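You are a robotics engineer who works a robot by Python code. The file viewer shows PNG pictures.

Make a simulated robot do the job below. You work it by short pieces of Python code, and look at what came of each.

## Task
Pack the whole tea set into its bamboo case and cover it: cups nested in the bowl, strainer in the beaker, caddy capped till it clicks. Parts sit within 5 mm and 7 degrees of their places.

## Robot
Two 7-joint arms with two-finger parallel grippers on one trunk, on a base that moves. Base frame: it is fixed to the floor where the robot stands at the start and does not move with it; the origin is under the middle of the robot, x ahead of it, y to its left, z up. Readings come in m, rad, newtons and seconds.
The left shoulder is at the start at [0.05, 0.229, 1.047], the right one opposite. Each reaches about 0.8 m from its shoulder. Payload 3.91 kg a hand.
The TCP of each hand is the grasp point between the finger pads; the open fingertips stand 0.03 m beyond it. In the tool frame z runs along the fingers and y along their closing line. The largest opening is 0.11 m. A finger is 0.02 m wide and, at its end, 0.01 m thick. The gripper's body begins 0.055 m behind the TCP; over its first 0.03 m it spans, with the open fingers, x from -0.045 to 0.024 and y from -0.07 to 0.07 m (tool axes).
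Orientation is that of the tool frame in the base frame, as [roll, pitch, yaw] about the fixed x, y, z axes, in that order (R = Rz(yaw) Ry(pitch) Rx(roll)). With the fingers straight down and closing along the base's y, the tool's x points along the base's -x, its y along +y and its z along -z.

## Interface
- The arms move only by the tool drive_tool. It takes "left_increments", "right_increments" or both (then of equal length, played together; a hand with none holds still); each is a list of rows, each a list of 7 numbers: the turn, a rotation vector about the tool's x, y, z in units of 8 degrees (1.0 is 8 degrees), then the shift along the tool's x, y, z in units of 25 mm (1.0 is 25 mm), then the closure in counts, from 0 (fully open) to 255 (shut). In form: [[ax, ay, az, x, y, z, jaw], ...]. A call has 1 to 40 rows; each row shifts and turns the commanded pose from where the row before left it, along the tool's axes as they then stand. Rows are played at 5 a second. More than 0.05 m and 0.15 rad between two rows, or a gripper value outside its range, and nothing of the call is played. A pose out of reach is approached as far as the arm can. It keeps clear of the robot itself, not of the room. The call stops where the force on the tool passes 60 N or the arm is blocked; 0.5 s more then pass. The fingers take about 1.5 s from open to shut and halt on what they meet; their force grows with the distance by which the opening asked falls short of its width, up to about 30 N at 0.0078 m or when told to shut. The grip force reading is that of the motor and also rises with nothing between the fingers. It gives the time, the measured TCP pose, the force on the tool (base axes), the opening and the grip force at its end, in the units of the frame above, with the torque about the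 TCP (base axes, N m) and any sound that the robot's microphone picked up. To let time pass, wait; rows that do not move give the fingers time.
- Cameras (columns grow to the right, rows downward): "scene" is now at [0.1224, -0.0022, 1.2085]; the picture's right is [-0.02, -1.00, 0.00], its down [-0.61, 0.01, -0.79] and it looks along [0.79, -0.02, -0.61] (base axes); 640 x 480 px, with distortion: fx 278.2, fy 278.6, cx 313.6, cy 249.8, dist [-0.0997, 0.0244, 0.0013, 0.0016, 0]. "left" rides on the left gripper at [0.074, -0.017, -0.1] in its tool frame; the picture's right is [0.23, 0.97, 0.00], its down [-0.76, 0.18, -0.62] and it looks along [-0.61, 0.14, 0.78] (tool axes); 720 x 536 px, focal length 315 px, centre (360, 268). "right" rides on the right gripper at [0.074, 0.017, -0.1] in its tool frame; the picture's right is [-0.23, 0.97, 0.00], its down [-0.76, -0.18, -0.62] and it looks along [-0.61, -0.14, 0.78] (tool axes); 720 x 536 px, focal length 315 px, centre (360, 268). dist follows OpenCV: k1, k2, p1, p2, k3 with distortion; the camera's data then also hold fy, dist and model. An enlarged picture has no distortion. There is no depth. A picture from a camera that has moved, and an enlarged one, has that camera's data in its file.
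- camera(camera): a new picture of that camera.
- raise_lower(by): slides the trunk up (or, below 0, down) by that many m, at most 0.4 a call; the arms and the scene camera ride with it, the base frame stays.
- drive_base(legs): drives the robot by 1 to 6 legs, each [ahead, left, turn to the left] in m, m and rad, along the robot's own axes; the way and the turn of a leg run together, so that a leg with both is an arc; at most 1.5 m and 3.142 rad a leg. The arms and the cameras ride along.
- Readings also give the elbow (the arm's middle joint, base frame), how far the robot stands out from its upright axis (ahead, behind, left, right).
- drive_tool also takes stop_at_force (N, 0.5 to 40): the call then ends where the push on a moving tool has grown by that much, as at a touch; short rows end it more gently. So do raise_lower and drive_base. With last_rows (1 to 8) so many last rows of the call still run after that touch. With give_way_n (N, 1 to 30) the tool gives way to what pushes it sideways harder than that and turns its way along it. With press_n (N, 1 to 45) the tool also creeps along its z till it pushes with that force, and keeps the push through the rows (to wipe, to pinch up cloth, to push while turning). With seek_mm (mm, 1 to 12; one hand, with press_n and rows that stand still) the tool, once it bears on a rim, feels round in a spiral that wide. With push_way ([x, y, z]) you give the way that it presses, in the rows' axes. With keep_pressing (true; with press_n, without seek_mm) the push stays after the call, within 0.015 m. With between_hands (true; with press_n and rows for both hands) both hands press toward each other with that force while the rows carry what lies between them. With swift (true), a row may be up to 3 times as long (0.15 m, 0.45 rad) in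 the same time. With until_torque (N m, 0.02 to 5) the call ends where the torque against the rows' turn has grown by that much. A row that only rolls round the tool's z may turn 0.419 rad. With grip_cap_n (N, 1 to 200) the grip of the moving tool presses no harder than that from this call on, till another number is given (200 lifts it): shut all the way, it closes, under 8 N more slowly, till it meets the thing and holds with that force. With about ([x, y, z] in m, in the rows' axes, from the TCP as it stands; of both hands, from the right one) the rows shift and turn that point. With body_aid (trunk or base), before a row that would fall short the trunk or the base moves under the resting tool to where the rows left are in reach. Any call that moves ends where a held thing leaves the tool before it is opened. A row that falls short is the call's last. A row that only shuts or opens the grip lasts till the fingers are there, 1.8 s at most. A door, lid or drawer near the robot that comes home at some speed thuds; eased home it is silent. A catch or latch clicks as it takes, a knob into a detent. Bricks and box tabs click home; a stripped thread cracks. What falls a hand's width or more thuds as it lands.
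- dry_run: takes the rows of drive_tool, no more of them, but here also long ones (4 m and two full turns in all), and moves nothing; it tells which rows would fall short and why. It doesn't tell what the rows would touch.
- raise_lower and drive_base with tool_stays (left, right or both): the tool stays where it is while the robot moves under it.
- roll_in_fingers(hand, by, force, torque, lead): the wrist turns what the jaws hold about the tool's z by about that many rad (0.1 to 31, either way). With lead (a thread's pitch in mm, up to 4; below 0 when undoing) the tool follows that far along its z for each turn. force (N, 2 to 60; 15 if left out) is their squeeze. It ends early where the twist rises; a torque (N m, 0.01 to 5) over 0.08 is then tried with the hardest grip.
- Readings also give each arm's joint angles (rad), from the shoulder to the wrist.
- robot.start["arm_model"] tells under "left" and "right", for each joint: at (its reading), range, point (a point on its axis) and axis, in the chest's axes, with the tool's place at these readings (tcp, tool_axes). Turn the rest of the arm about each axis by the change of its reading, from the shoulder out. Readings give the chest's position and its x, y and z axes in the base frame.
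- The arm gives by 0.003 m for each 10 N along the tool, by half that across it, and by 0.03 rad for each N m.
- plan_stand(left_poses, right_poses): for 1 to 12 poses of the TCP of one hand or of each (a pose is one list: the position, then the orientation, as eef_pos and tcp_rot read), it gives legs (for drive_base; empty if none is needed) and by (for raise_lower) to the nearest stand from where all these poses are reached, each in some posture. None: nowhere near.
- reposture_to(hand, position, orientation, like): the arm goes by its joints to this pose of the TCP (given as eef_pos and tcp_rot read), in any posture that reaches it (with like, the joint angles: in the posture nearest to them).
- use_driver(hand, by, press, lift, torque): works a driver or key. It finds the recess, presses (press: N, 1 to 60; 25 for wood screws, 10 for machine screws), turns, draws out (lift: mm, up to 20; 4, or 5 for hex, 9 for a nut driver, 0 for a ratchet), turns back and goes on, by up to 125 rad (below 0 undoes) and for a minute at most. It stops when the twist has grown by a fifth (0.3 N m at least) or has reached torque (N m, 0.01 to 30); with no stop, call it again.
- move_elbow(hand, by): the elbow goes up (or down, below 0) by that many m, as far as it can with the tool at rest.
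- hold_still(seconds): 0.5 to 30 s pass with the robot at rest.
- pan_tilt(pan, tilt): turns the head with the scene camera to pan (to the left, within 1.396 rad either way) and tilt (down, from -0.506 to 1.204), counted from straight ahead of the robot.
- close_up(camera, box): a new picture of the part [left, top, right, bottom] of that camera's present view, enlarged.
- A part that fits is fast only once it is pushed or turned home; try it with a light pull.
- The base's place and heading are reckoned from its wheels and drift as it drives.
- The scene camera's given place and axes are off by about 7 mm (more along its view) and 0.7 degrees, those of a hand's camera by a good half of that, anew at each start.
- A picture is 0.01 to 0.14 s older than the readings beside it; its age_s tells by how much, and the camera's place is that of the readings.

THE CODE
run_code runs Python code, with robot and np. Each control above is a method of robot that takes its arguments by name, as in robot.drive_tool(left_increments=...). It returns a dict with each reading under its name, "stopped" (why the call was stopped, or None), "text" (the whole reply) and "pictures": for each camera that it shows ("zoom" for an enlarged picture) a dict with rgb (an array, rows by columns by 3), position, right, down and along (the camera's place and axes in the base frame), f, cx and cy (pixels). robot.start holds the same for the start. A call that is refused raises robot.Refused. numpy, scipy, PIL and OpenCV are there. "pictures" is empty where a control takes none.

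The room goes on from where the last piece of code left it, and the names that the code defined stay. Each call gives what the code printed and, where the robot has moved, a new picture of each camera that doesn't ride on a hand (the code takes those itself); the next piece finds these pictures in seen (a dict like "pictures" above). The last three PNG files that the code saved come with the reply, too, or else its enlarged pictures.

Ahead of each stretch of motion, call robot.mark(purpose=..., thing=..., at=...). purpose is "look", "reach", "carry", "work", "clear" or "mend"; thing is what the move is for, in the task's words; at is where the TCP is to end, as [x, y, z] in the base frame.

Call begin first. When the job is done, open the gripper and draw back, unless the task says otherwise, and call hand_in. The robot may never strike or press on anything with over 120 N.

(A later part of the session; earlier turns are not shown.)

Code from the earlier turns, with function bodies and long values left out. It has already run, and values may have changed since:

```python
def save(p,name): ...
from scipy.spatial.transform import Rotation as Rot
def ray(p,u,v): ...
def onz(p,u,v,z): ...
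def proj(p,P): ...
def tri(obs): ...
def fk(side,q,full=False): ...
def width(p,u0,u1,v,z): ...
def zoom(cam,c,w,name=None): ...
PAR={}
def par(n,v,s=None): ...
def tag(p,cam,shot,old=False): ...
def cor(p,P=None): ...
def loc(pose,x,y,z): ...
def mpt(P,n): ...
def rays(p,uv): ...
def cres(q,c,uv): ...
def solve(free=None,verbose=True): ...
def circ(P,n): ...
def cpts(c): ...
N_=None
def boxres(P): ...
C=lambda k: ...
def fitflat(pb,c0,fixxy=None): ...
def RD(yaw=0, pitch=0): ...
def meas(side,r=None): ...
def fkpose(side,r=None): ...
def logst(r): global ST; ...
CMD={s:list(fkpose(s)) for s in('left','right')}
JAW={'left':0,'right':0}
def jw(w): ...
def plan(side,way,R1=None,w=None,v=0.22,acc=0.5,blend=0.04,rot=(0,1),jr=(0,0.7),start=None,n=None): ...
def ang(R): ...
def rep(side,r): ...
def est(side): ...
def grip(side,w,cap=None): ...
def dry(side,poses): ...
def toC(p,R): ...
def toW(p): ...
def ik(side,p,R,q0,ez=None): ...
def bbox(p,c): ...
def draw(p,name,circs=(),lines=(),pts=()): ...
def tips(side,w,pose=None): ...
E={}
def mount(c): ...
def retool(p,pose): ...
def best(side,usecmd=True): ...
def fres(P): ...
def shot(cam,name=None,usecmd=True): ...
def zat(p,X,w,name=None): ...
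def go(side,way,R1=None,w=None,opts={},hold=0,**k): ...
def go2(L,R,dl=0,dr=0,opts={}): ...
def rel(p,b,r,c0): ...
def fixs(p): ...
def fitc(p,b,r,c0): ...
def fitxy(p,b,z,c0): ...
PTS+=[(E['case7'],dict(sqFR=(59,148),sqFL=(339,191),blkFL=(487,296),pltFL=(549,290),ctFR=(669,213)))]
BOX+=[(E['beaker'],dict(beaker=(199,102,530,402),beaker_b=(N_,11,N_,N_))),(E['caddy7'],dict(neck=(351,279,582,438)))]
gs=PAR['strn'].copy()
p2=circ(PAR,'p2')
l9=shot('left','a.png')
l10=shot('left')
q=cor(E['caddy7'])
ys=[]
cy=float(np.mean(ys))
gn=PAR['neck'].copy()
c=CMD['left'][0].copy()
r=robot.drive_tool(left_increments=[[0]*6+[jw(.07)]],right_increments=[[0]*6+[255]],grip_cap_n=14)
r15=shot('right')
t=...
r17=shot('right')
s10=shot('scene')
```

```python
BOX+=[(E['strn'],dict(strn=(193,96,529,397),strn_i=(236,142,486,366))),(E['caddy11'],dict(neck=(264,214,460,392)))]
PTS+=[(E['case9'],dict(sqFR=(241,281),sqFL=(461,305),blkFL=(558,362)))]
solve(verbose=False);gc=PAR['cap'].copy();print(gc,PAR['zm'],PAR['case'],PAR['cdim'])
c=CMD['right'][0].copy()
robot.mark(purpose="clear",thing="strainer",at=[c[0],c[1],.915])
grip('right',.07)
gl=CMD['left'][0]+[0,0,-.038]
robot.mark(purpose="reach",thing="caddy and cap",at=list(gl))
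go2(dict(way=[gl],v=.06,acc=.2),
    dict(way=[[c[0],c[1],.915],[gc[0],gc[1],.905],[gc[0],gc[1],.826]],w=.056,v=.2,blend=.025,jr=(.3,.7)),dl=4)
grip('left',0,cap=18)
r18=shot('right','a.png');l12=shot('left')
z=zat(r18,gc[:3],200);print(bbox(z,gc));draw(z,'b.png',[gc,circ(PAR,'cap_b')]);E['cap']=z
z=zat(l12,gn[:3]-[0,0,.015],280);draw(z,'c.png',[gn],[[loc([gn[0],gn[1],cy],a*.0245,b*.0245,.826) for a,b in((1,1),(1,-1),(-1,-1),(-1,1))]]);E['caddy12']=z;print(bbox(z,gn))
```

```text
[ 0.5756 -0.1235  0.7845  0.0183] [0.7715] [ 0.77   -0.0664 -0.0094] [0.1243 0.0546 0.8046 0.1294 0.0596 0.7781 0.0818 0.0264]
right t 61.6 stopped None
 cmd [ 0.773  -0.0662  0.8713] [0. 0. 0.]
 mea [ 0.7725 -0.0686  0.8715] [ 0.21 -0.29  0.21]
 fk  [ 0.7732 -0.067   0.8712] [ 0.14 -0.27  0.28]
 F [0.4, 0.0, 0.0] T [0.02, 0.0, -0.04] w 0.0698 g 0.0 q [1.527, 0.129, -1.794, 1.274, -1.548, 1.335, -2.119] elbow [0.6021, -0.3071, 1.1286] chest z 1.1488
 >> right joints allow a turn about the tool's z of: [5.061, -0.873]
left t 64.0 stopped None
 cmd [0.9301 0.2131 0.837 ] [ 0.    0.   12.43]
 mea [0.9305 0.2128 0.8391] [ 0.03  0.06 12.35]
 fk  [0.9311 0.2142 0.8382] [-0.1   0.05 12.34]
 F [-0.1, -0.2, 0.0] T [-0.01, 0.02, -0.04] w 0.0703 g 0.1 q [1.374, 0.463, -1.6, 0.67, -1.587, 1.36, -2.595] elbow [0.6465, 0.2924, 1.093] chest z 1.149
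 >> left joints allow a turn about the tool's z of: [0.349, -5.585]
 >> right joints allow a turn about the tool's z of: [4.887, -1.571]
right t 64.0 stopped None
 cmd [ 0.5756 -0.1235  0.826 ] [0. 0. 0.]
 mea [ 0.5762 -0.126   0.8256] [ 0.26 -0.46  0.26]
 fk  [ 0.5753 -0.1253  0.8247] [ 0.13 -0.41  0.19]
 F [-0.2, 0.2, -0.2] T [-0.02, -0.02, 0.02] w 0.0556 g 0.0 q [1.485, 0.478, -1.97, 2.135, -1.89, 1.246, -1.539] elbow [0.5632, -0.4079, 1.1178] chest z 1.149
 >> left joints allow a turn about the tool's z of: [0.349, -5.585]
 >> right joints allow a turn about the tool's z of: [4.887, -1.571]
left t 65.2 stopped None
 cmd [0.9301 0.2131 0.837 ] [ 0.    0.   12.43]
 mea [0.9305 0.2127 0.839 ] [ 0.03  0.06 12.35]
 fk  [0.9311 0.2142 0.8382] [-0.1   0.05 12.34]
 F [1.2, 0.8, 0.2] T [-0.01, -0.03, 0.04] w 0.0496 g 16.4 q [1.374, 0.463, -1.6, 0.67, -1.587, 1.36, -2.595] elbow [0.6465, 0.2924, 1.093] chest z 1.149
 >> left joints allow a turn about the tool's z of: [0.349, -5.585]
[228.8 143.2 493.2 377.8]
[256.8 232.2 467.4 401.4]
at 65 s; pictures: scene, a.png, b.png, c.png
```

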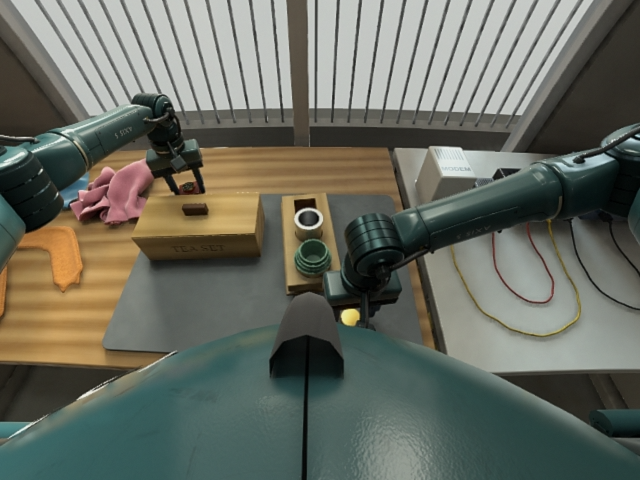

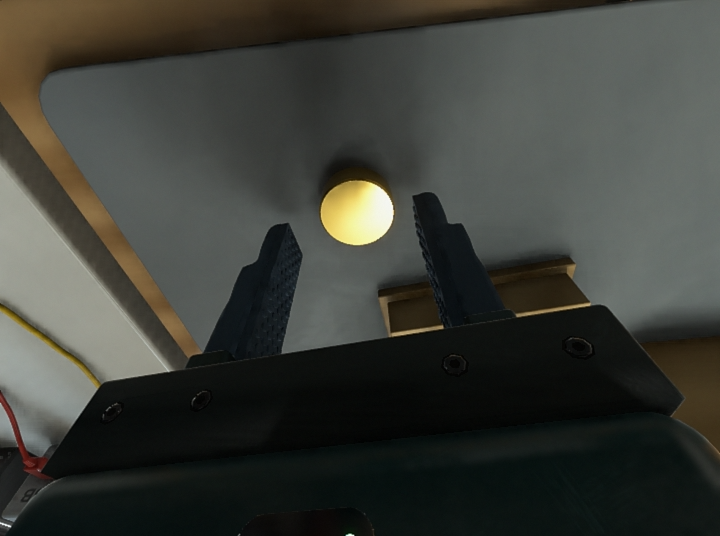

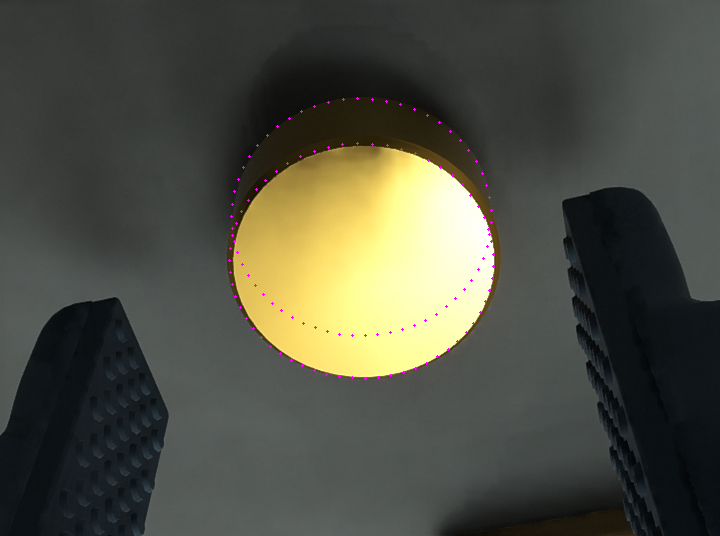

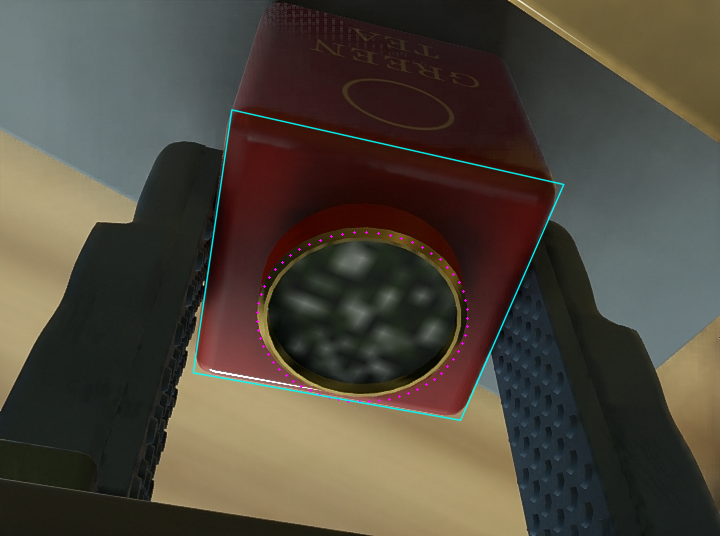

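```python
hn=rel(E['caddy12'],(257,227,466,396),.0158,gn);dc=rel(E['cap'],(233,145,495,377),.0181,gc)
p3=loc(PAR['case'],PAR['cdim'][6],0,PAR['cdim'][2]);yc=PAR['case'][2]
CMD['left'][0]=np.array([.9305,.2133,.838]);CMD['right']=[np.array([.5757,-.1247,.8256]),Rot.from_euler('xyz',[.17,-.3,.22],degrees=True).as_matrix()@RD(0)]
c=CMD['left'][0].copy();t=p3[:2]-hn[:2]
gr=CMD['right'][0]+[dc[0],dc[1],0];gr[2]=.8055
robot.mark(purpose="carry",thing="caddy",at=[t[0],t[1],.845])
go2(dict(way=[[c[0],c[1],.942],[t[0],t[1],.942],[t[0],t[1],.876]],R1=RD(yc),v=.17,acc=.3,blend=.018,rot=(.2,.8)),
    dict(way=[gr],R1=RD(0),v=.05,acc=.2),dr=8)
l13=shot('left','a.png')
SQ=lambda h,z:[loc([p3[0],p3[1],yc],a*h,b*h,z) for a,b in((1,1),(1,-1),(-1,-1),(-1,1))]
z=zat(l13,[p3[0],p3[1],.835],260);E['cd13']=z;draw(z,'b.png',[np.r_[p3[:2],.876+hn[2],.0158]],[SQ(.0264,.8046),SQ(.0245,.8095)])
s11=shot('scene');z=fixs(zat(s11,[p3[0],p3[1],.83],80));draw(z,'c.png',[np.r_[p3[:2],.876+hn[2],.0158]],[SQ(.0264,.8046),SQ(.0245,.8095)])
```

```text
centre [0.9297 0.2128 0.8353] minus tool [-0.0009 -0.0007 -0.0026] res [-0.1  0.1  0.1 -0.1]
centre [ 0.5757 -0.1231  0.7845] minus tool [-0.      0.0018 -0.0411] res [ 0.1 -0.1 -0.1  0.1]
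left t 68.8 stopped None
 cmd [ 0.8527 -0.0666  0.876 ] [ 0.    0.   -0.54]
 mea [ 0.8524 -0.0657  0.8777] [-0.38 -0.11 -0.66]
 fk  [ 0.8529 -0.0649  0.878 ] [-0.36 -0.13 -0.54]
 F [0.1, 0.5, -1.7] T [-0.03, 0.0, -0.03] w 0.0494 g 17.0 q [1.44, 0.049, -1.616, 0.855, -1.634, 1.44, -2.218] elbow [0.6565, 0.1655, 1.1065] chest z 1.149
 >> left joints allow a turn about the tool's z of: [0.698, -5.236]
 >> right joints allow a turn about the tool's z of: [5.061, -1.571]
right t 68.8 stopped None
 cmd [ 0.5757 -0.1229  0.8055] [ 0.  0. -0.]
 mea [ 0.576  -0.1247  0.8047] [0.21 0.06 0.21]
 fk  [ 0.5757 -0.1238  0.8052] [0.29 0.18 0.19]
 F [-0.6, 1.0, 0.3] T [0.02, -0.01, -0.02] w 0.0556 g 0.1 q [1.443, 0.464, -1.991, 2.093, -1.922, 1.22, -1.55] elbow [0.563, -0.4052, 1.1051] chest z 1.149
 >> left joints allow a turn about the tool's z of: [0.698, -5.236]
 >> right joints allow a turn about the tool's z of: [5.061, -1.571]
at 69 s; pictures: scene, a.png, b.png, c.png
```

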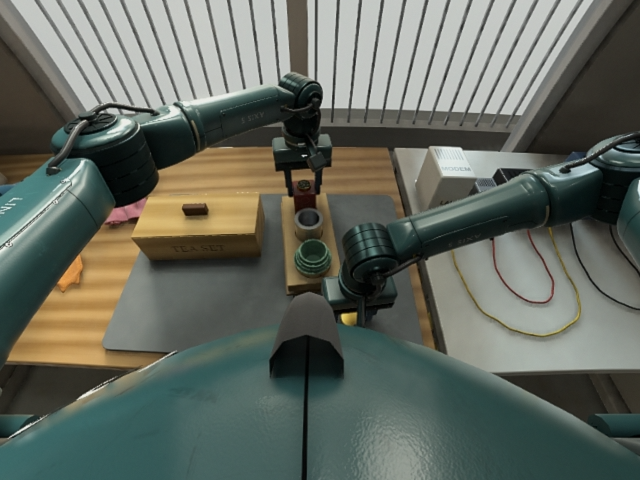

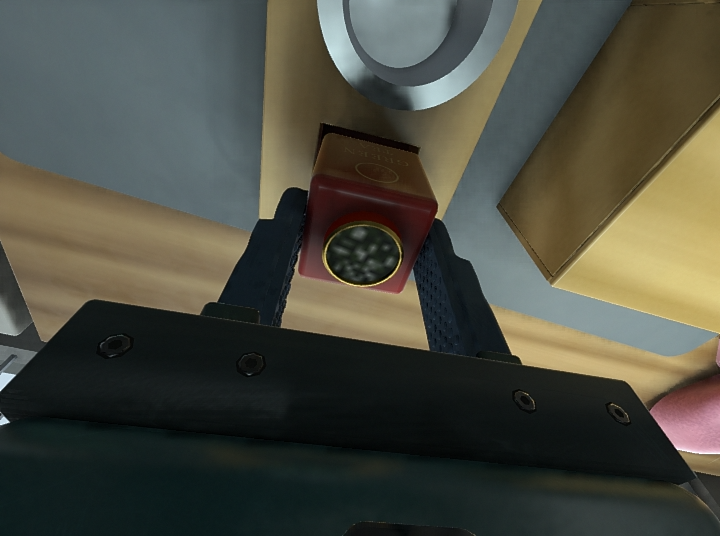

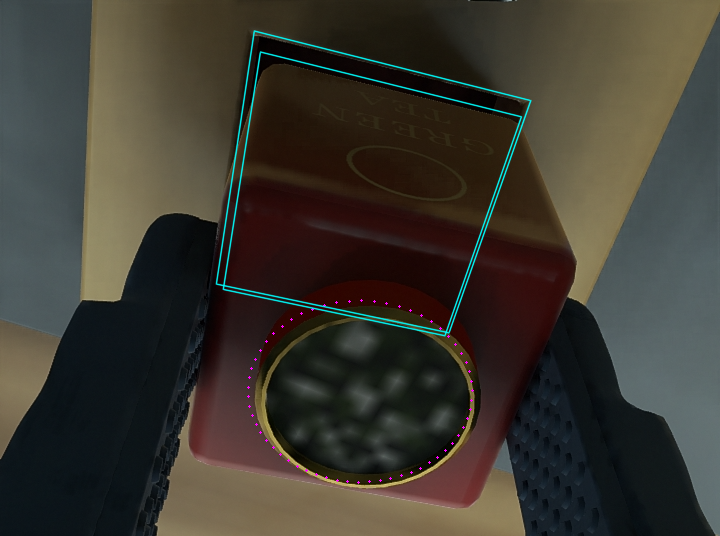

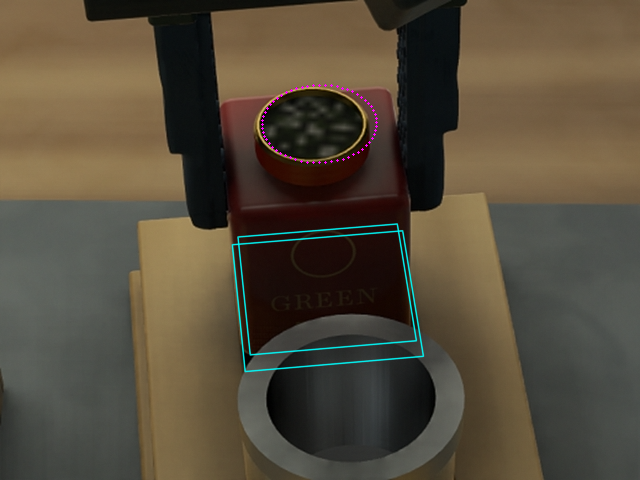

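```python
E['cov13']=zat(l13,[.85,.035,.82],330,'c.png')
CMD['left']=[np.array([.8527,-.0656,.8775]),Rot.from_euler('xyz',[-.3,-.1,-.57],degrees=True).as_matrix()@RD(0)]
t=np.array([.8523,-.0668])
go('left',[[t[0],t[1],.8745],[t[0],t[1],.839]],R1=RD(yc),rot=(0,.1),v=.025,opts=dict(stop_at_force=4),n=9)
l14=shot('left');zat(l14,[p3[0],p3[1],.825],300,'a.png')
s12=shot('scene');z=fixs(zat(s12,[p3[0],p3[1],.83],80,'b.png'))
```

```text
left t 71.1 stopped stopped in row 9 (left hand): the force on the tool changed by as much as was asked; the commanded pose now lies on the row's line, as far along as the tool got
 cmd [ 0.8523 -0.0668  0.8468] [ 0.    0.   -0.54]
 mea [ 0.8519 -0.0683  0.8468] [ 0.03 -0.17 -0.61]
 fk  [ 0.8528 -0.0674  0.8468] [ 0.09 -0.27 -0.61]
 F [0.1, 0.5, -0.5] T [-0.01, 0.0, -0.04] w 0.0494 g 17.3 q [1.391, 0.014, -1.639, 0.791, -1.655, 1.393, -2.241] elbow [0.652, 0.1529, 1.0887] chest z 1.1489
 >> left joints allow a turn about the tool's z of: [0.698, -5.236]
 >> stopped in row 9 (left hand): the force on the tool changed by as much as was asked; the commanded pose now lies on the row's line, as far along as the tool got
at 71 s; pictures: scene, c.png, a.png, b.png
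```

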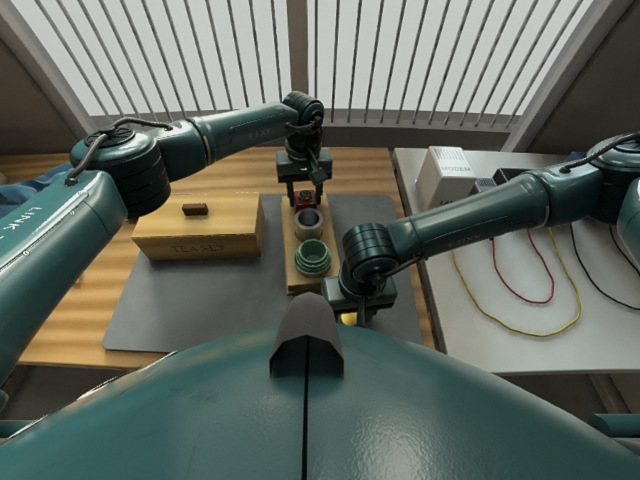

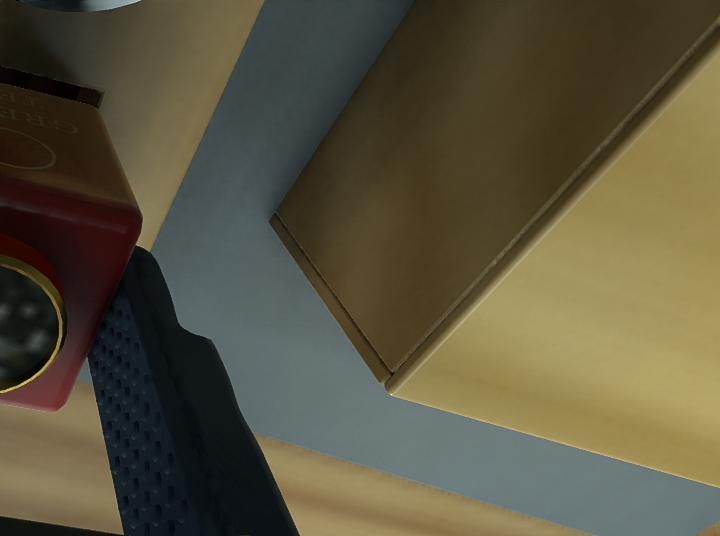

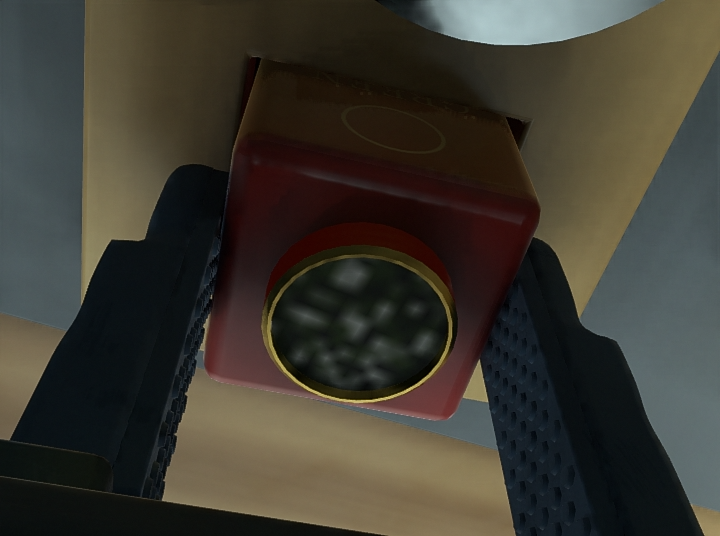

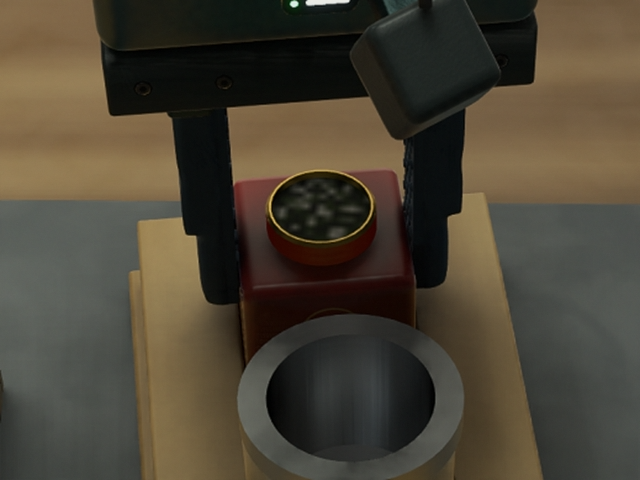

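```python
PTS+=[(E['cov13'],dict(cbFR=(269,221),ctFR=(388,395))),(E['cov9'],dict(ctNR=(576,121)))]
solve(verbose=False);cv=PAR['cover'].copy();print(cv,PAR['vdim'])
Rh=RD(cv[2]+np.pi/2)
c=CMD['left'][0].copy()
dry('left',[([c[0],c[1],.935],RD(yc)),([cv[0],cv[1],.945],Rh),([cv[0],cv[1],.889],Rh),([cv[0],cv[1],.99],Rh),([.77,-.066,.99],RD(yc)),([.77,-.066,.89],RD(yc))])
robot.mark(purpose="reach",thing="cap",at=list(CMD['right'][0]))
r=robot.drive_tool(left_increments=[[0]*6+[jw(.062)]],right_increments=[[0]*6+[255]],grip_cap_n=28);logst(r);JAW.update(left=jw(.062),right=255);rep('right',r)
r19=shot('right');E['caph']=zat(r19,gc[:3],200,'c.png')
if 0.033<r['right_gripper_width']<0.041:
    CMD['right']=[np.array([.5757,-.1235,.8053]),Rot.from_euler('xyz',[.2,.1,.2],degrees=True).as_matrix()@RD(0)];cr=CMD['right'][0].copy();t=np.array([.8515,-.0677])
    robot.mark(purpose="carry",thing="cap",at=[t[0],t[1],.878])
    go2(dict(way=[[c[0],c[1],.935],[cv[0],cv[1],.95],[cv[0],cv[1],.922]],R1=Rh,w=.04,v=.2,blend=.025,rot=(.15,.92),jr=(.4,.8)),
        dict(way=[[cr[0],cr[1],.915],[t[0],t[1],.922],[t[0],t[1],.887]],R1=RD(0),v=.19,acc=.35,blend=.025),dr=3)
    l15=shot('left');r20=shot('right')
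    z=zat(r20,[t[0],t[1],.852],180);E['cap20']=z;draw(z,'a.png',[np.r_[t,.844,.0158],np.r_[t,.887-.0208,.0181],np.r_[t,.887-.0338,.0191]])
    s13=shot('scene');z=fixs(zat(s13,[t[0],t[1],.85],60));E['s13']=z;draw(z,'b.png',[np.r_[t,.844,.0158],np.r_[t,.887-.0208,.0181],np.r_[t,.887-.0338,.0191]])
```

```text
[ 0.8149  0.1686 -0.0886] [0.0595 0.1295 0.8542]
every row is in reach
right t 71.9 stopped None
 cmd [ 0.5757 -0.1229  0.8055] [ 0.  0. -0.]
 mea [ 0.5759 -0.1246  0.8048] [0.21 0.06 0.21]
 fk  [ 0.5757 -0.1238  0.805 ] [0.29 0.18 0.19]
 F [0.0, -0.8, -1.2] T [-0.02, -0.01, -0.02] w 0.0379 g 30.4 q [1.443, 0.464, -1.991, 2.093, -1.922, 1.22, -1.55] elbow [0.563, -0.4052, 1.1051] chest z 1.1489
 >> left joints allow a turn about the tool's z of: [0.698, -5.236]
 >> right joints allow a turn about the tool's z of: [5.061, -1.571]
left t 75.7 stopped None
 cmd [0.8149 0.1686 0.922 ] [ 0.    0.   84.92]
 mea [0.8138 0.1675 0.9218] [ 0.26 -0.17 84.83]
 fk  [0.813  0.1673 0.9222] [ 0.23 -0.03 84.8 ]
 F [0.5, -0.6, -0.9] T [0.01, 0.03, 0.0] w 0.0396 g 0.1 q [1.494, 0.801, -1.571, 1.557, -1.621, 1.518, -0.784] elbow [0.6071, 0.3871, 1.1323] chest z 1.1475
 >> left joints allow a turn about the tool's z of: [2.094, -3.665]
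 >> right joints allow a turn about the tool's z of: [5.411, -0.524]
right t 75.7 stopped None
 cmd [ 0.8515 -0.0677  0.887 ] [-0.  0. -0.]
 mea [ 0.851  -0.0684  0.8874] [0.21 0.06 0.21]
 fk  [ 0.8515 -0.0674  0.8876] [0.32 0.1  0.22]
 F [0.7, 0.0, -0.4] T [0.0, -0.02, 0.0] w 0.0379 g 30.0 q [1.503, -0.089, -1.742, 0.712, -1.484, 1.41, -2.466] elbow [0.6106, -0.2389, 1.1217] chest z 1.1475
 >> left joints allow a turn about the tool's z of: [2.094, -3.665]
 >> right joints allow a turn about the tool's z of: [5.411, -0.524]
at 76 s; pictures: scene, c.png, a.png, b.png
```

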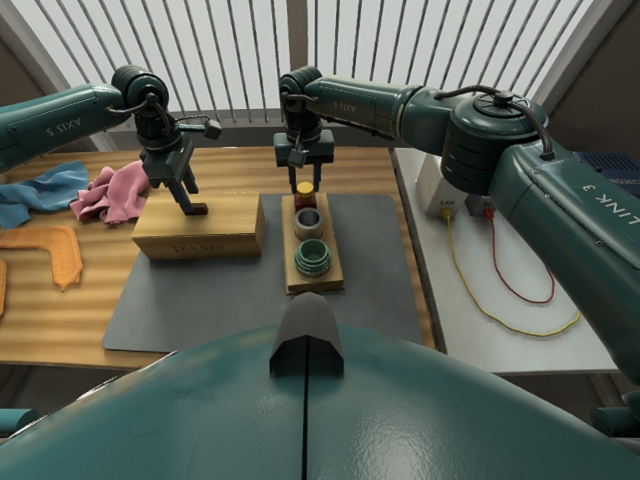

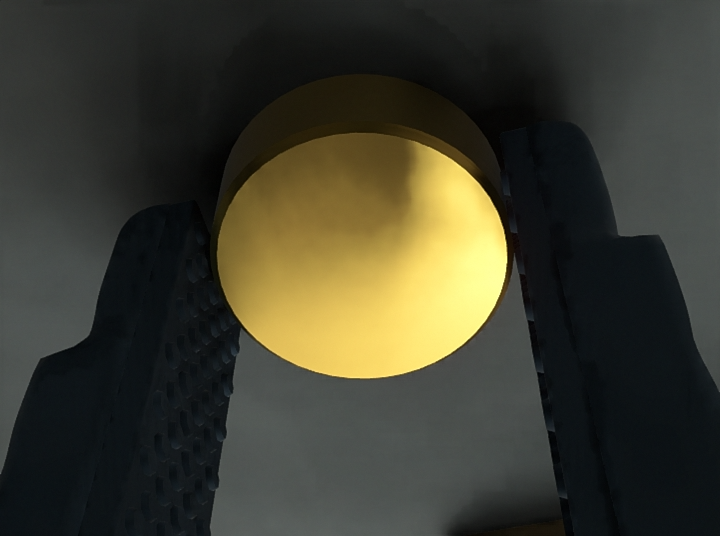

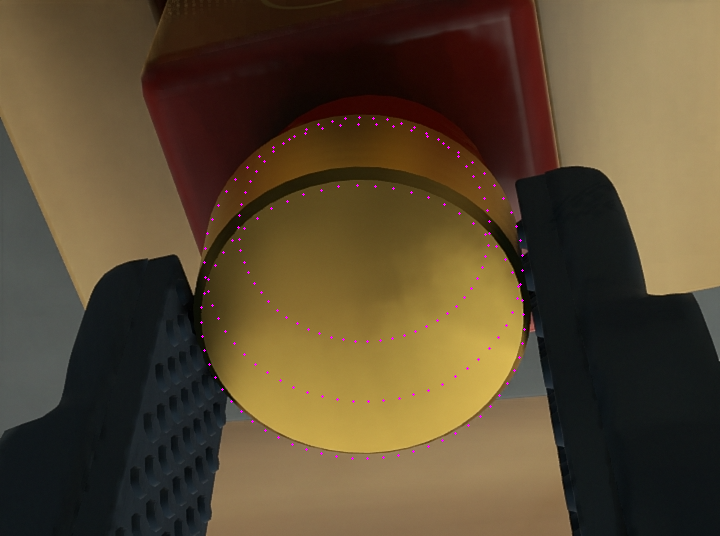

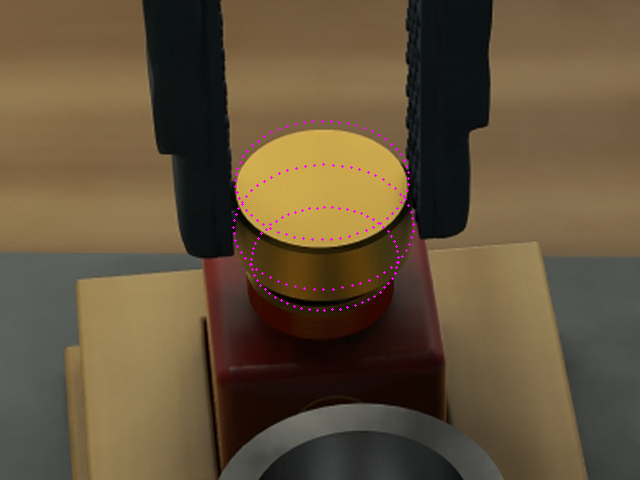

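```python
nb=fitflat([(E['caddy12'],(261,203,N_,N_))],[.826,.016],np.array([.9297,.2128]));print('neck base',nb)
for rr,hh in((.0158,.0095),(.016,.009),(nb[0][1],.8353-nb[0][0])):
    print(bbox(E['caddy12'],np.r_[.9297,.2128,.8353-hh,rr]),bbox(E['cap20'],np.r_[t,.844-hh,rr]),bbox(E['s13'],np.r_[t,.844-hh,rr]))
rel(E['cap20'],(200,180,525,453),.0181,[t[0],t[1],.866])
q=cor(E['cap20'])
print('body edges',onz(q,142,85,.833),onz(q,190,215,.833),onz(q,540,20,.833),onz(q,557,160,.833))
print('cap tri',tri([(q,362.5,316.5),(cor(E['s13']),322,188)]))
z=zat(l15,[cv[0],cv[1],.865],220);E['h15']=z
HD=lambda z:[loc(cv,a*.008,b*.026,z) for a,b in((1,1),(1,-1),(-1,-1),(-1,1))]
draw(z,'a.png',[],[HD(.878),HD(.8545)])
draw(l15,'b.png',[],[[mpt(PAR,'ct'+k) for k in('FL','FR','NR','NL')]])
```

```text
neck base (array([0.8284, 0.0158]), array([-0.,  0.]))
[262.3 194.3 459.9 359.2] [244.   85.6 483.7 303.3] [253.  239.7 398.1 342.1]
[260.7 194.6 461.4 362. ] [242.2  85.7 485.5 306.4] [252.  237.3 399.  341.1]
[261.  203.  461.3 368.8] [242.7  94.4 484.8 313.1] [252.7 230.9 397.8 333.2]
centre [ 0.8509 -0.0675  0.8662] minus tool [-0.0005  0.0002 -0.0211] res [ 0.5 -0.6 -0.6  0.7]
body edges [ 0.8302 -0.0911  0.833 ] [ 0.8488 -0.0911  0.833 ] [ 0.8337 -0.0413  0.833 ] [ 0.8524 -0.042   0.833 ]
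cap tri (array([ 0.8504, -0.0675,  0.8647]), [0.0001, 0.0001])
at 76 s; pictures: a.png, b.png
```

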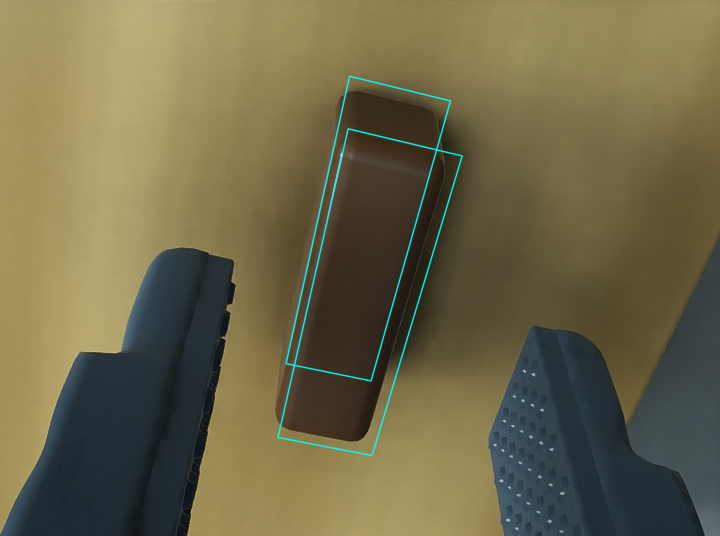

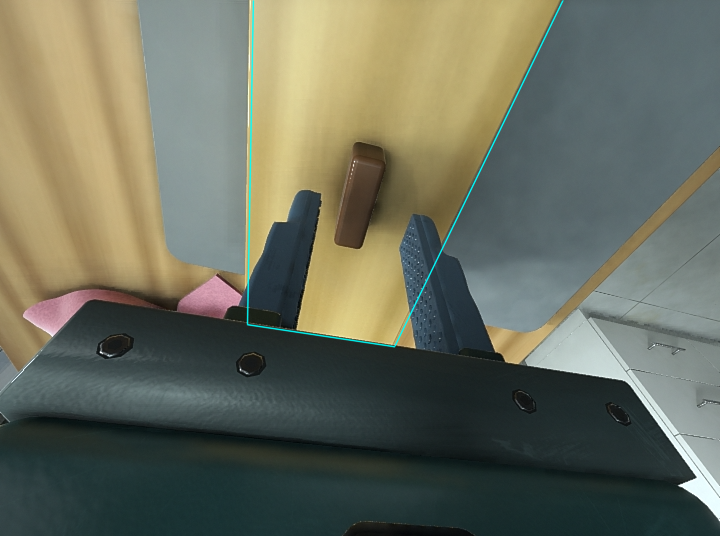

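```python
t2=t+[.0006,.0009]
robot.mark(purpose="carry",thing="cap",at=[t2[0],t2[1],.874])
go('right',[[t2[0],t2[1],.883],[t2[0],t2[1],.866]],v=.012,opts=dict(stop_at_force=3))
r21=shot('right');E['cap21']=zat(r21,[t[0],t[1],.845],180,'a.png')
s14=shot('scene');E['s14']=fixs(zat(s14,[t[0],t[1],.85],60,'b.png'))
```

```text
right t 77.8 stopped stopped in row 8 (right hand): the force on the tool changed by as much as was asked; the commanded pose now lies on the row's line, as far along as the tool got
 cmd [ 0.8521 -0.0668  0.8733] [-0.  0. -0.]
 mea [ 0.8514 -0.0689  0.8738] [0.21 0.06 0.21]
 fk  [ 0.852  -0.0682  0.8731] [0.14 0.12 0.14]
 F [0.5, -0.9, 0.2] T [0.02, -0.02, 0.01] w 0.0379 g 29.6 q [1.477, -0.101, -1.751, 0.684, -1.494, 1.391, -2.478] elbow [0.6066, -0.2358, 1.1151] chest z 1.1474
 >> right joints allow a turn about the tool's z of: [5.411, -0.524]
 >> stopped in row 8 (right hand): the force on the tool changed by as much as was asked; the commanded pose now lies on the row's line, as far along as the tool got
at 78 s; pictures: scene, a.png, b.png
```

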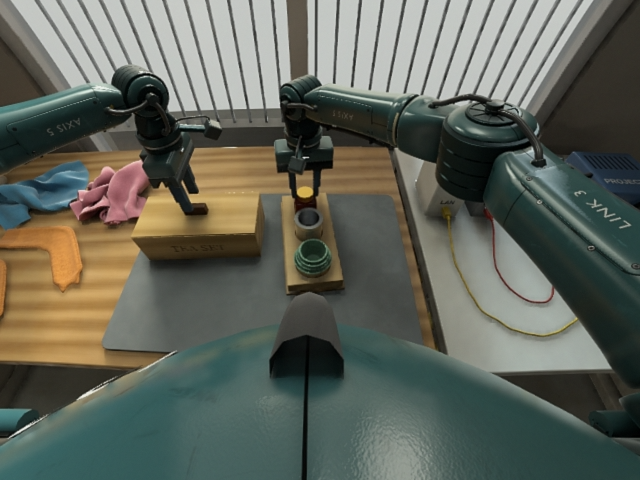

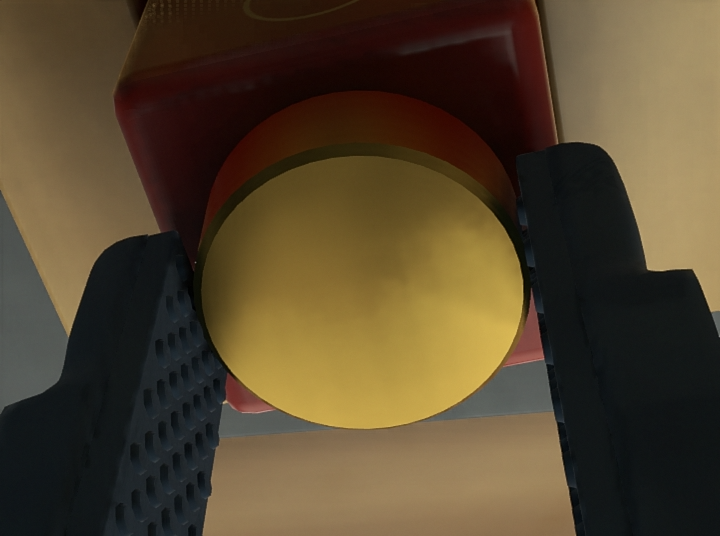

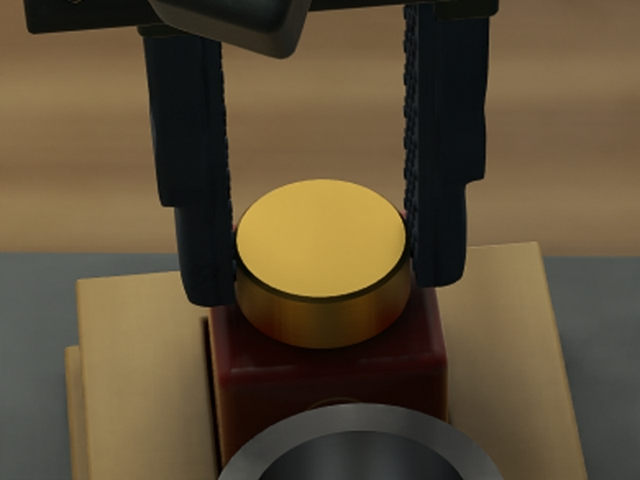

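```python
robot.mark(purpose="work",thing="cap",at=[t2[0],t2[1],.870])
r=robot.drive_tool(right_increments=[[0]*6+[255]]*4,press_n=22);logst(r);rep('right',r)
print([k for k in r if not k.startswith(('left','right'))])
r22=shot('right',usecmd=False);E['cap22']=zat(r22,[t[0],t[1],.842],180,'a.png')
s15=shot('scene');E['s15']=fixs(zat(s15,[t[0],t[1],.85],60,'b.png'))
```

```text
right t 78.8 stopped None
 cmd [ 0.8521 -0.0668  0.8733] [-0.  0. -0.]
 mea [ 0.8528 -0.0677  0.8711] [ 0.21 -0.11  0.15]
 fk  [ 0.854  -0.0676  0.8701] [ 0.2  -0.02  0.19]
 F [-1.9, -1.4, 22.2] T [-0.08, 0.09, 0.02] w 0.0379 g 29.9 q [1.47, -0.112, -1.751, 0.66, -1.496, 1.386, -2.491] elbow [0.607, -0.2315, 1.1147] chest z 1.1464
 >> right joints allow a turn about the tool's z of: [5.411, -0.524]
 >> heard: snap
['stopped', 'text', 'time_s', 'trunk travel left (down, up)', 'robot x, y, heading', 'stands out', 'chest position', 'chest axes', 'head pan, tilt', 'heard', 'pictures']
at 79 s; pictures: scene, a.png, b.png
```

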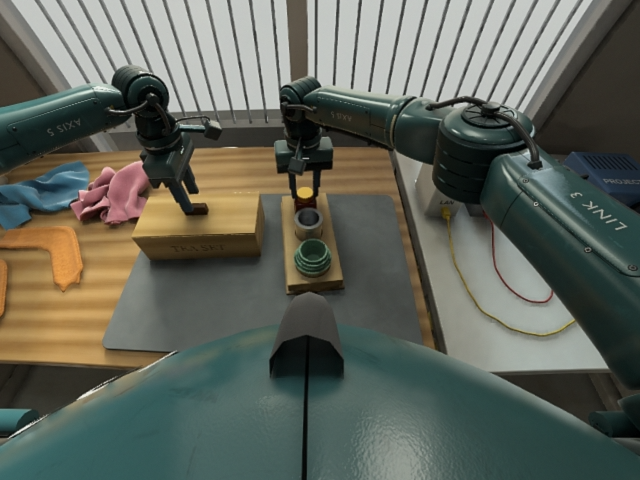

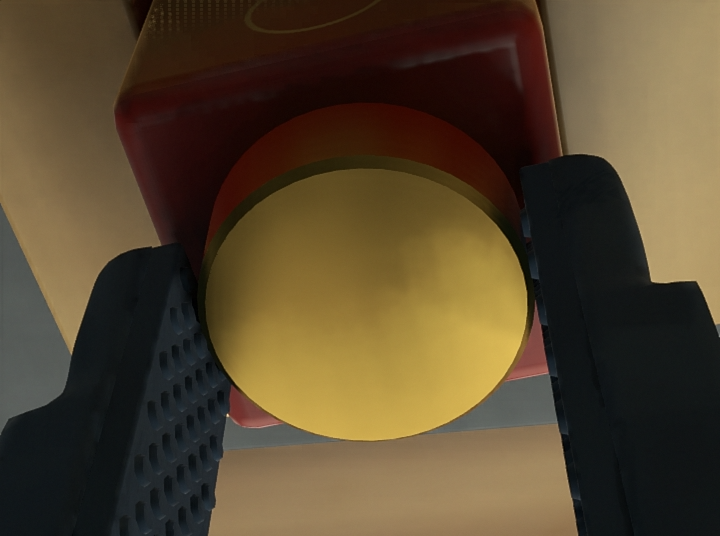

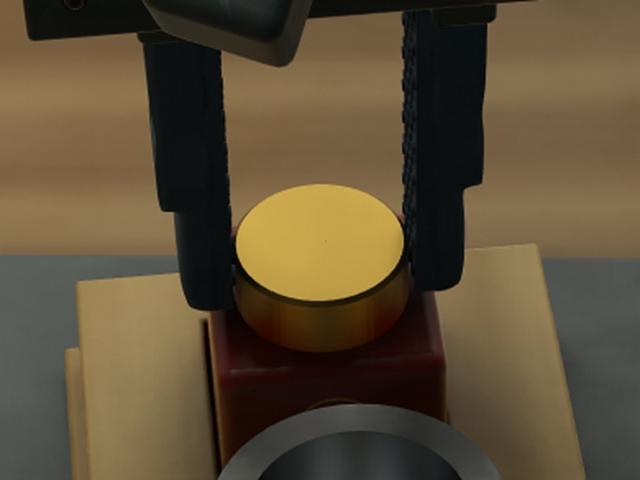

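```python
rr=robot.camera(camera='right');print(rr['text'][:600],rr['pictures']['right']['position'])
CMD['right'][0]=np.array([.8523,-.0675,.871]);c=CMD['right'][0].copy()
robot.mark(purpose="work",thing="cap",at=[c[0],c[1],.877])
go('right',[[c[0],c[1],.877]],v=.02)
r23=shot('right',usecmd=False);E['cap23']=zat(r23,[t[0],t[1],.842],220,'a.png')
s16=shot('scene');E['s16']=fixs(zat(s16,[t[0],t[1],.85],60,'b.png'))
```

```text
taken [ 0.7782 -0.0512  0.9713]
right t 79.4 stopped None
 cmd [ 0.8523 -0.0675  0.877 ] [-0.  0. -0.]
 mea [ 0.8533 -0.0675  0.8712] [0.21 0.   0.26]
 fk  [ 0.8536 -0.0683  0.8706] [0.13 0.04 0.13]
 F [-0.7, -1.1, 9.3] T [0.0, 0.06, -0.03] w 0.0379 g 30.1 q [1.471, -0.11, -1.751, 0.663, -1.496, 1.388, -2.489] elbow [0.6044, -0.2318, 1.1164] chest z 1.148
 >> right joints allow a turn about the tool's z of: [5.411, -0.524]
at 79 s; pictures: scene, a.png, b.png
```

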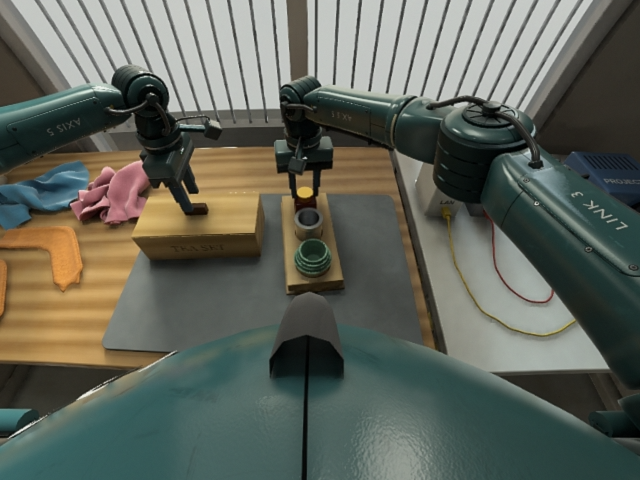

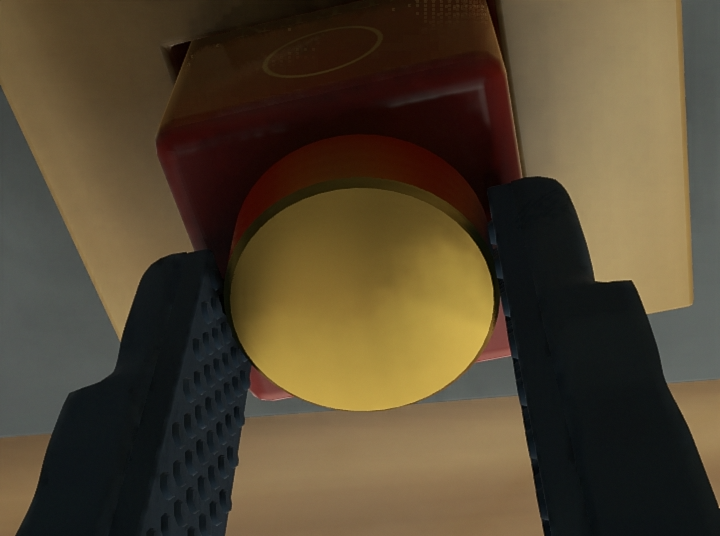

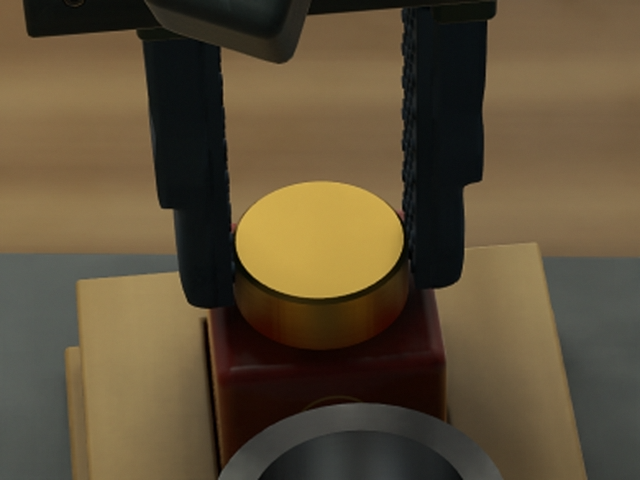

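```python
CMD['right'][0]=np.array([.8523,-.0675,.8672]);c=CMD['right'][0].copy()
go('right',[[c[0],c[1],.8765]],v=.02)
r24=shot('right',usecmd=False);E['cap24']=zat(r24,[t[0],t[1],.842],220,'a.png')
s17=shot('scene');E['s17']=fixs(zat(s17,[t[0],t[1],.85],60,'b.png'))
```

```text
right t 80.4 stopped None
 cmd [ 0.8523 -0.0675  0.8765] [-0.  0. -0.]
 mea [ 0.8523 -0.0671  0.876 ] [0.21 0.06 0.09]
 fk  [ 0.8523 -0.0681  0.8763] [0.2  0.05 0.06]
 F [0.3, 0.2, -0.5] T [0.03, -0.02, 0.01] w 0.0379 g 30.3 q [1.482, -0.099, -1.747, 0.688, -1.494, 1.395, -2.475] elbow [0.6072, -0.2356, 1.117] chest z 1.1475
 >> right joints allow a turn about the tool's z of: [5.411, -0.524]
at 80 s; pictures: scene, a.png, b.png
```

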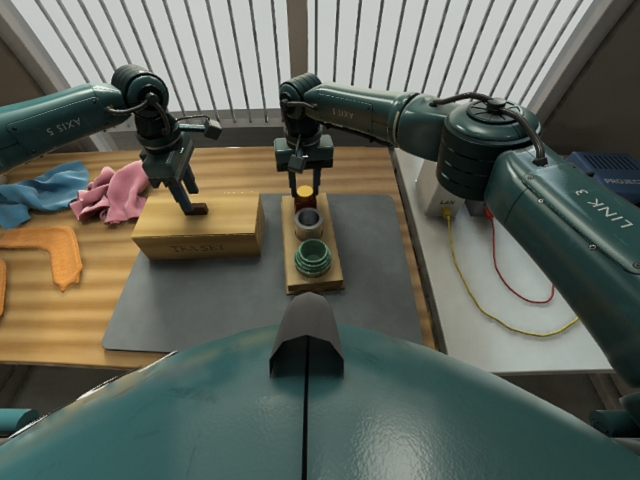

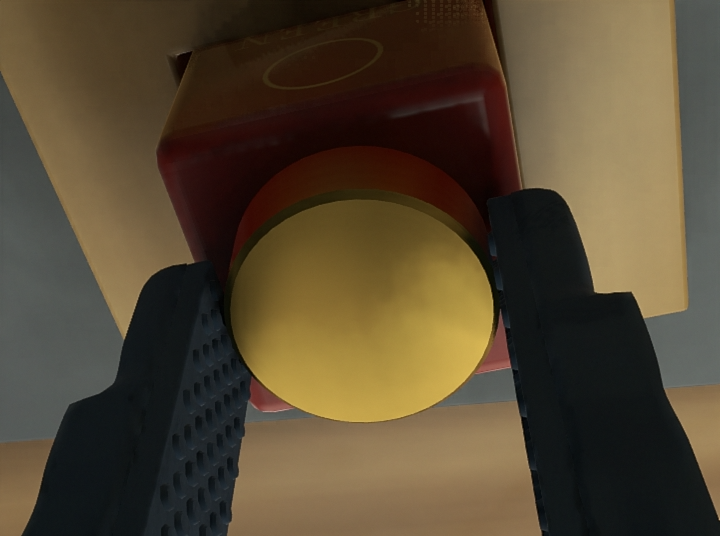

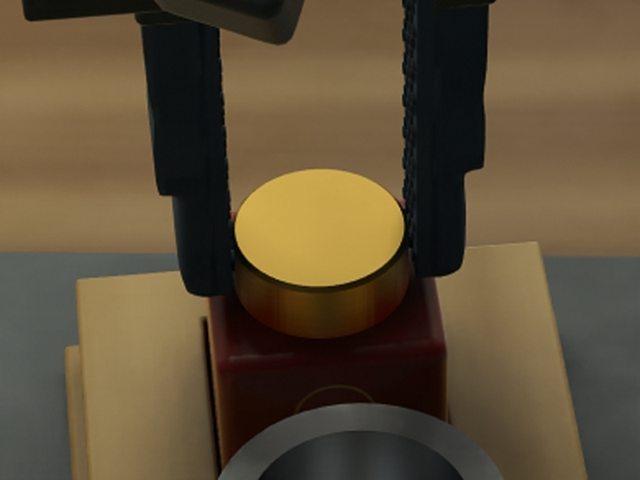

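```python
park=np.array([.76,-.29,.98]);Rp=RD(0.15)
fake=retool(dict(r24),[park,Rp]);print(proj(cor(fake),np.array([mpt(PAR,k) for k in('blkNR','blkFR','blkNL','blkFL')])))
robot.mark(purpose="carry",thing="caddy",at=[c[0],c[1],.872])
go('right',[[c[0],c[1],.8716]],v=.02)
robot.mark(purpose="clear",thing="cap",at=list(park))
grip('right',.052)
q=cor(E['h15']);hc=np.mean([onz(q,*u,.876) for u in((338,134),(447,160),(366,444),(274,427))],0);print('handle',hc,'tool',l15['tool'][0])
CMD['left']=[np.array([.8135,.1675,.922]),Rot.from_euler('xyz',[.2,-.1,0],degrees=True).as_matrix()@RD(np.radians(84.83))]
gl=[cv[0],cv[1],.8885]
go2(dict(way=[gl],R1=Rh,v=.06,acc=.2),dict(way=[[c[0],c[1],.93],park],R1=Rp,v=.2,blend=.03),dl=3)
r25=shot('right','a.png');l16=shot('left')
s18=shot('scene');E['s18']=fixs(zat(s18,[.765,-.066,.83],130,'b.png'))
z=zat(l16,[cv[0],cv[1],.865],300);draw(z,'c.png',[],[HD(.878),HD(.8545)]);E['h16']=z
```

```text
[[ 628.5225  -94.4013]
 [ 522.5499  252.138 ]
 [ 826.6846 -114.993 ]
 [ 627.4803  245.6264]]
right t 81.0 stopped None
 cmd [ 0.8523 -0.0675  0.8716] [-0.  0. -0.]
 mea [ 0.8523 -0.0664  0.8715] [0.21 0.06 0.21]
 fk  [ 0.8516 -0.0672  0.8712] [0.14 0.13 0.23]
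 F [-0.3, -0.4, 1.9] T [0.03, 0.0, 0.01] w 0.0379 g 29.9 q [1.473, -0.105, -1.751, 0.679, -1.496, 1.389, -2.48] elbow [0.6079, -0.2347, 1.114] chest z 1.1476
 >> right joints allow a turn about the tool's z of: [5.411, -0.524]
right t 81.6 stopped None
 cmd [ 0.8523 -0.0675  0.8716] [-0.  0. -0.]
 mea [ 0.8518 -0.0663  0.8712] [0.21 0.06 0.21]
 fk  [ 0.8512 -0.067   0.8701] [0.19 0.2  0.23]
 F [0.5, 0.5, -1.0] T [0.01, -0.01, -0.01] w 0.0517 g 0.0 q [1.471, -0.105, -1.751, 0.679, -1.496, 1.388, -2.48] elbow [0.6079, -0.2347, 1.114] chest z 1.1475
 >> right joints allow a turn about the tool's z of: [5.411, -0.524]
handle [0.816  0.1691 0.876 ] tool [0.8139 0.1679 0.922 ]
left t 84.0 stopped None
 cmd [0.8149 0.1686 0.8885] [ 0.    0.   84.92]
 mea [0.8133 0.1682 0.8876] [ 0.21 -0.23 84.89]
 fk  [0.8142 0.1681 0.8893] [ 0.14 -0.11 84.82]
 F [0.1, 0.7, -0.1] T [0.01, 0.01, 0.02] w 0.0396 g 0.0 q [1.438, 0.791, -1.59, 1.534, -1.66, 1.457, -0.792] elbow [0.6063, 0.3828, 1.1154] chest z 1.1461
 >> left joints allow a turn about the tool's z of: [2.094, -3.84]
 >> right joints allow a turn about the tool's z of: [5.585, -0.349]
right t 84.0 stopped None
 cmd [ 0.76 -0.29  0.98] [0.   0.   8.59]
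 mea [ 0.76   -0.2896  0.9806] [-0.15  0.    8.46]
 fk  [ 0.7596 -0.2899  0.9812] [-0.17 -0.08  8.44]
 F [-0.1, 0.8, 0.5] T [0.02, 0.02, 0.01] w 0.0517 g 0.1 q [1.73, 0.723, -1.726, 1.557, -1.454, 1.524, -2.587] elbow [0.5195, -0.468, 1.1812] chest z 1.1461
 >> left joints allow a turn about the tool's z of: [2.094, -3.84]
 >> right joints allow a turn about the tool's z of: [5.585, -0.349]
at 84 s; pictures: scene, a.png, b.png, c.png
```

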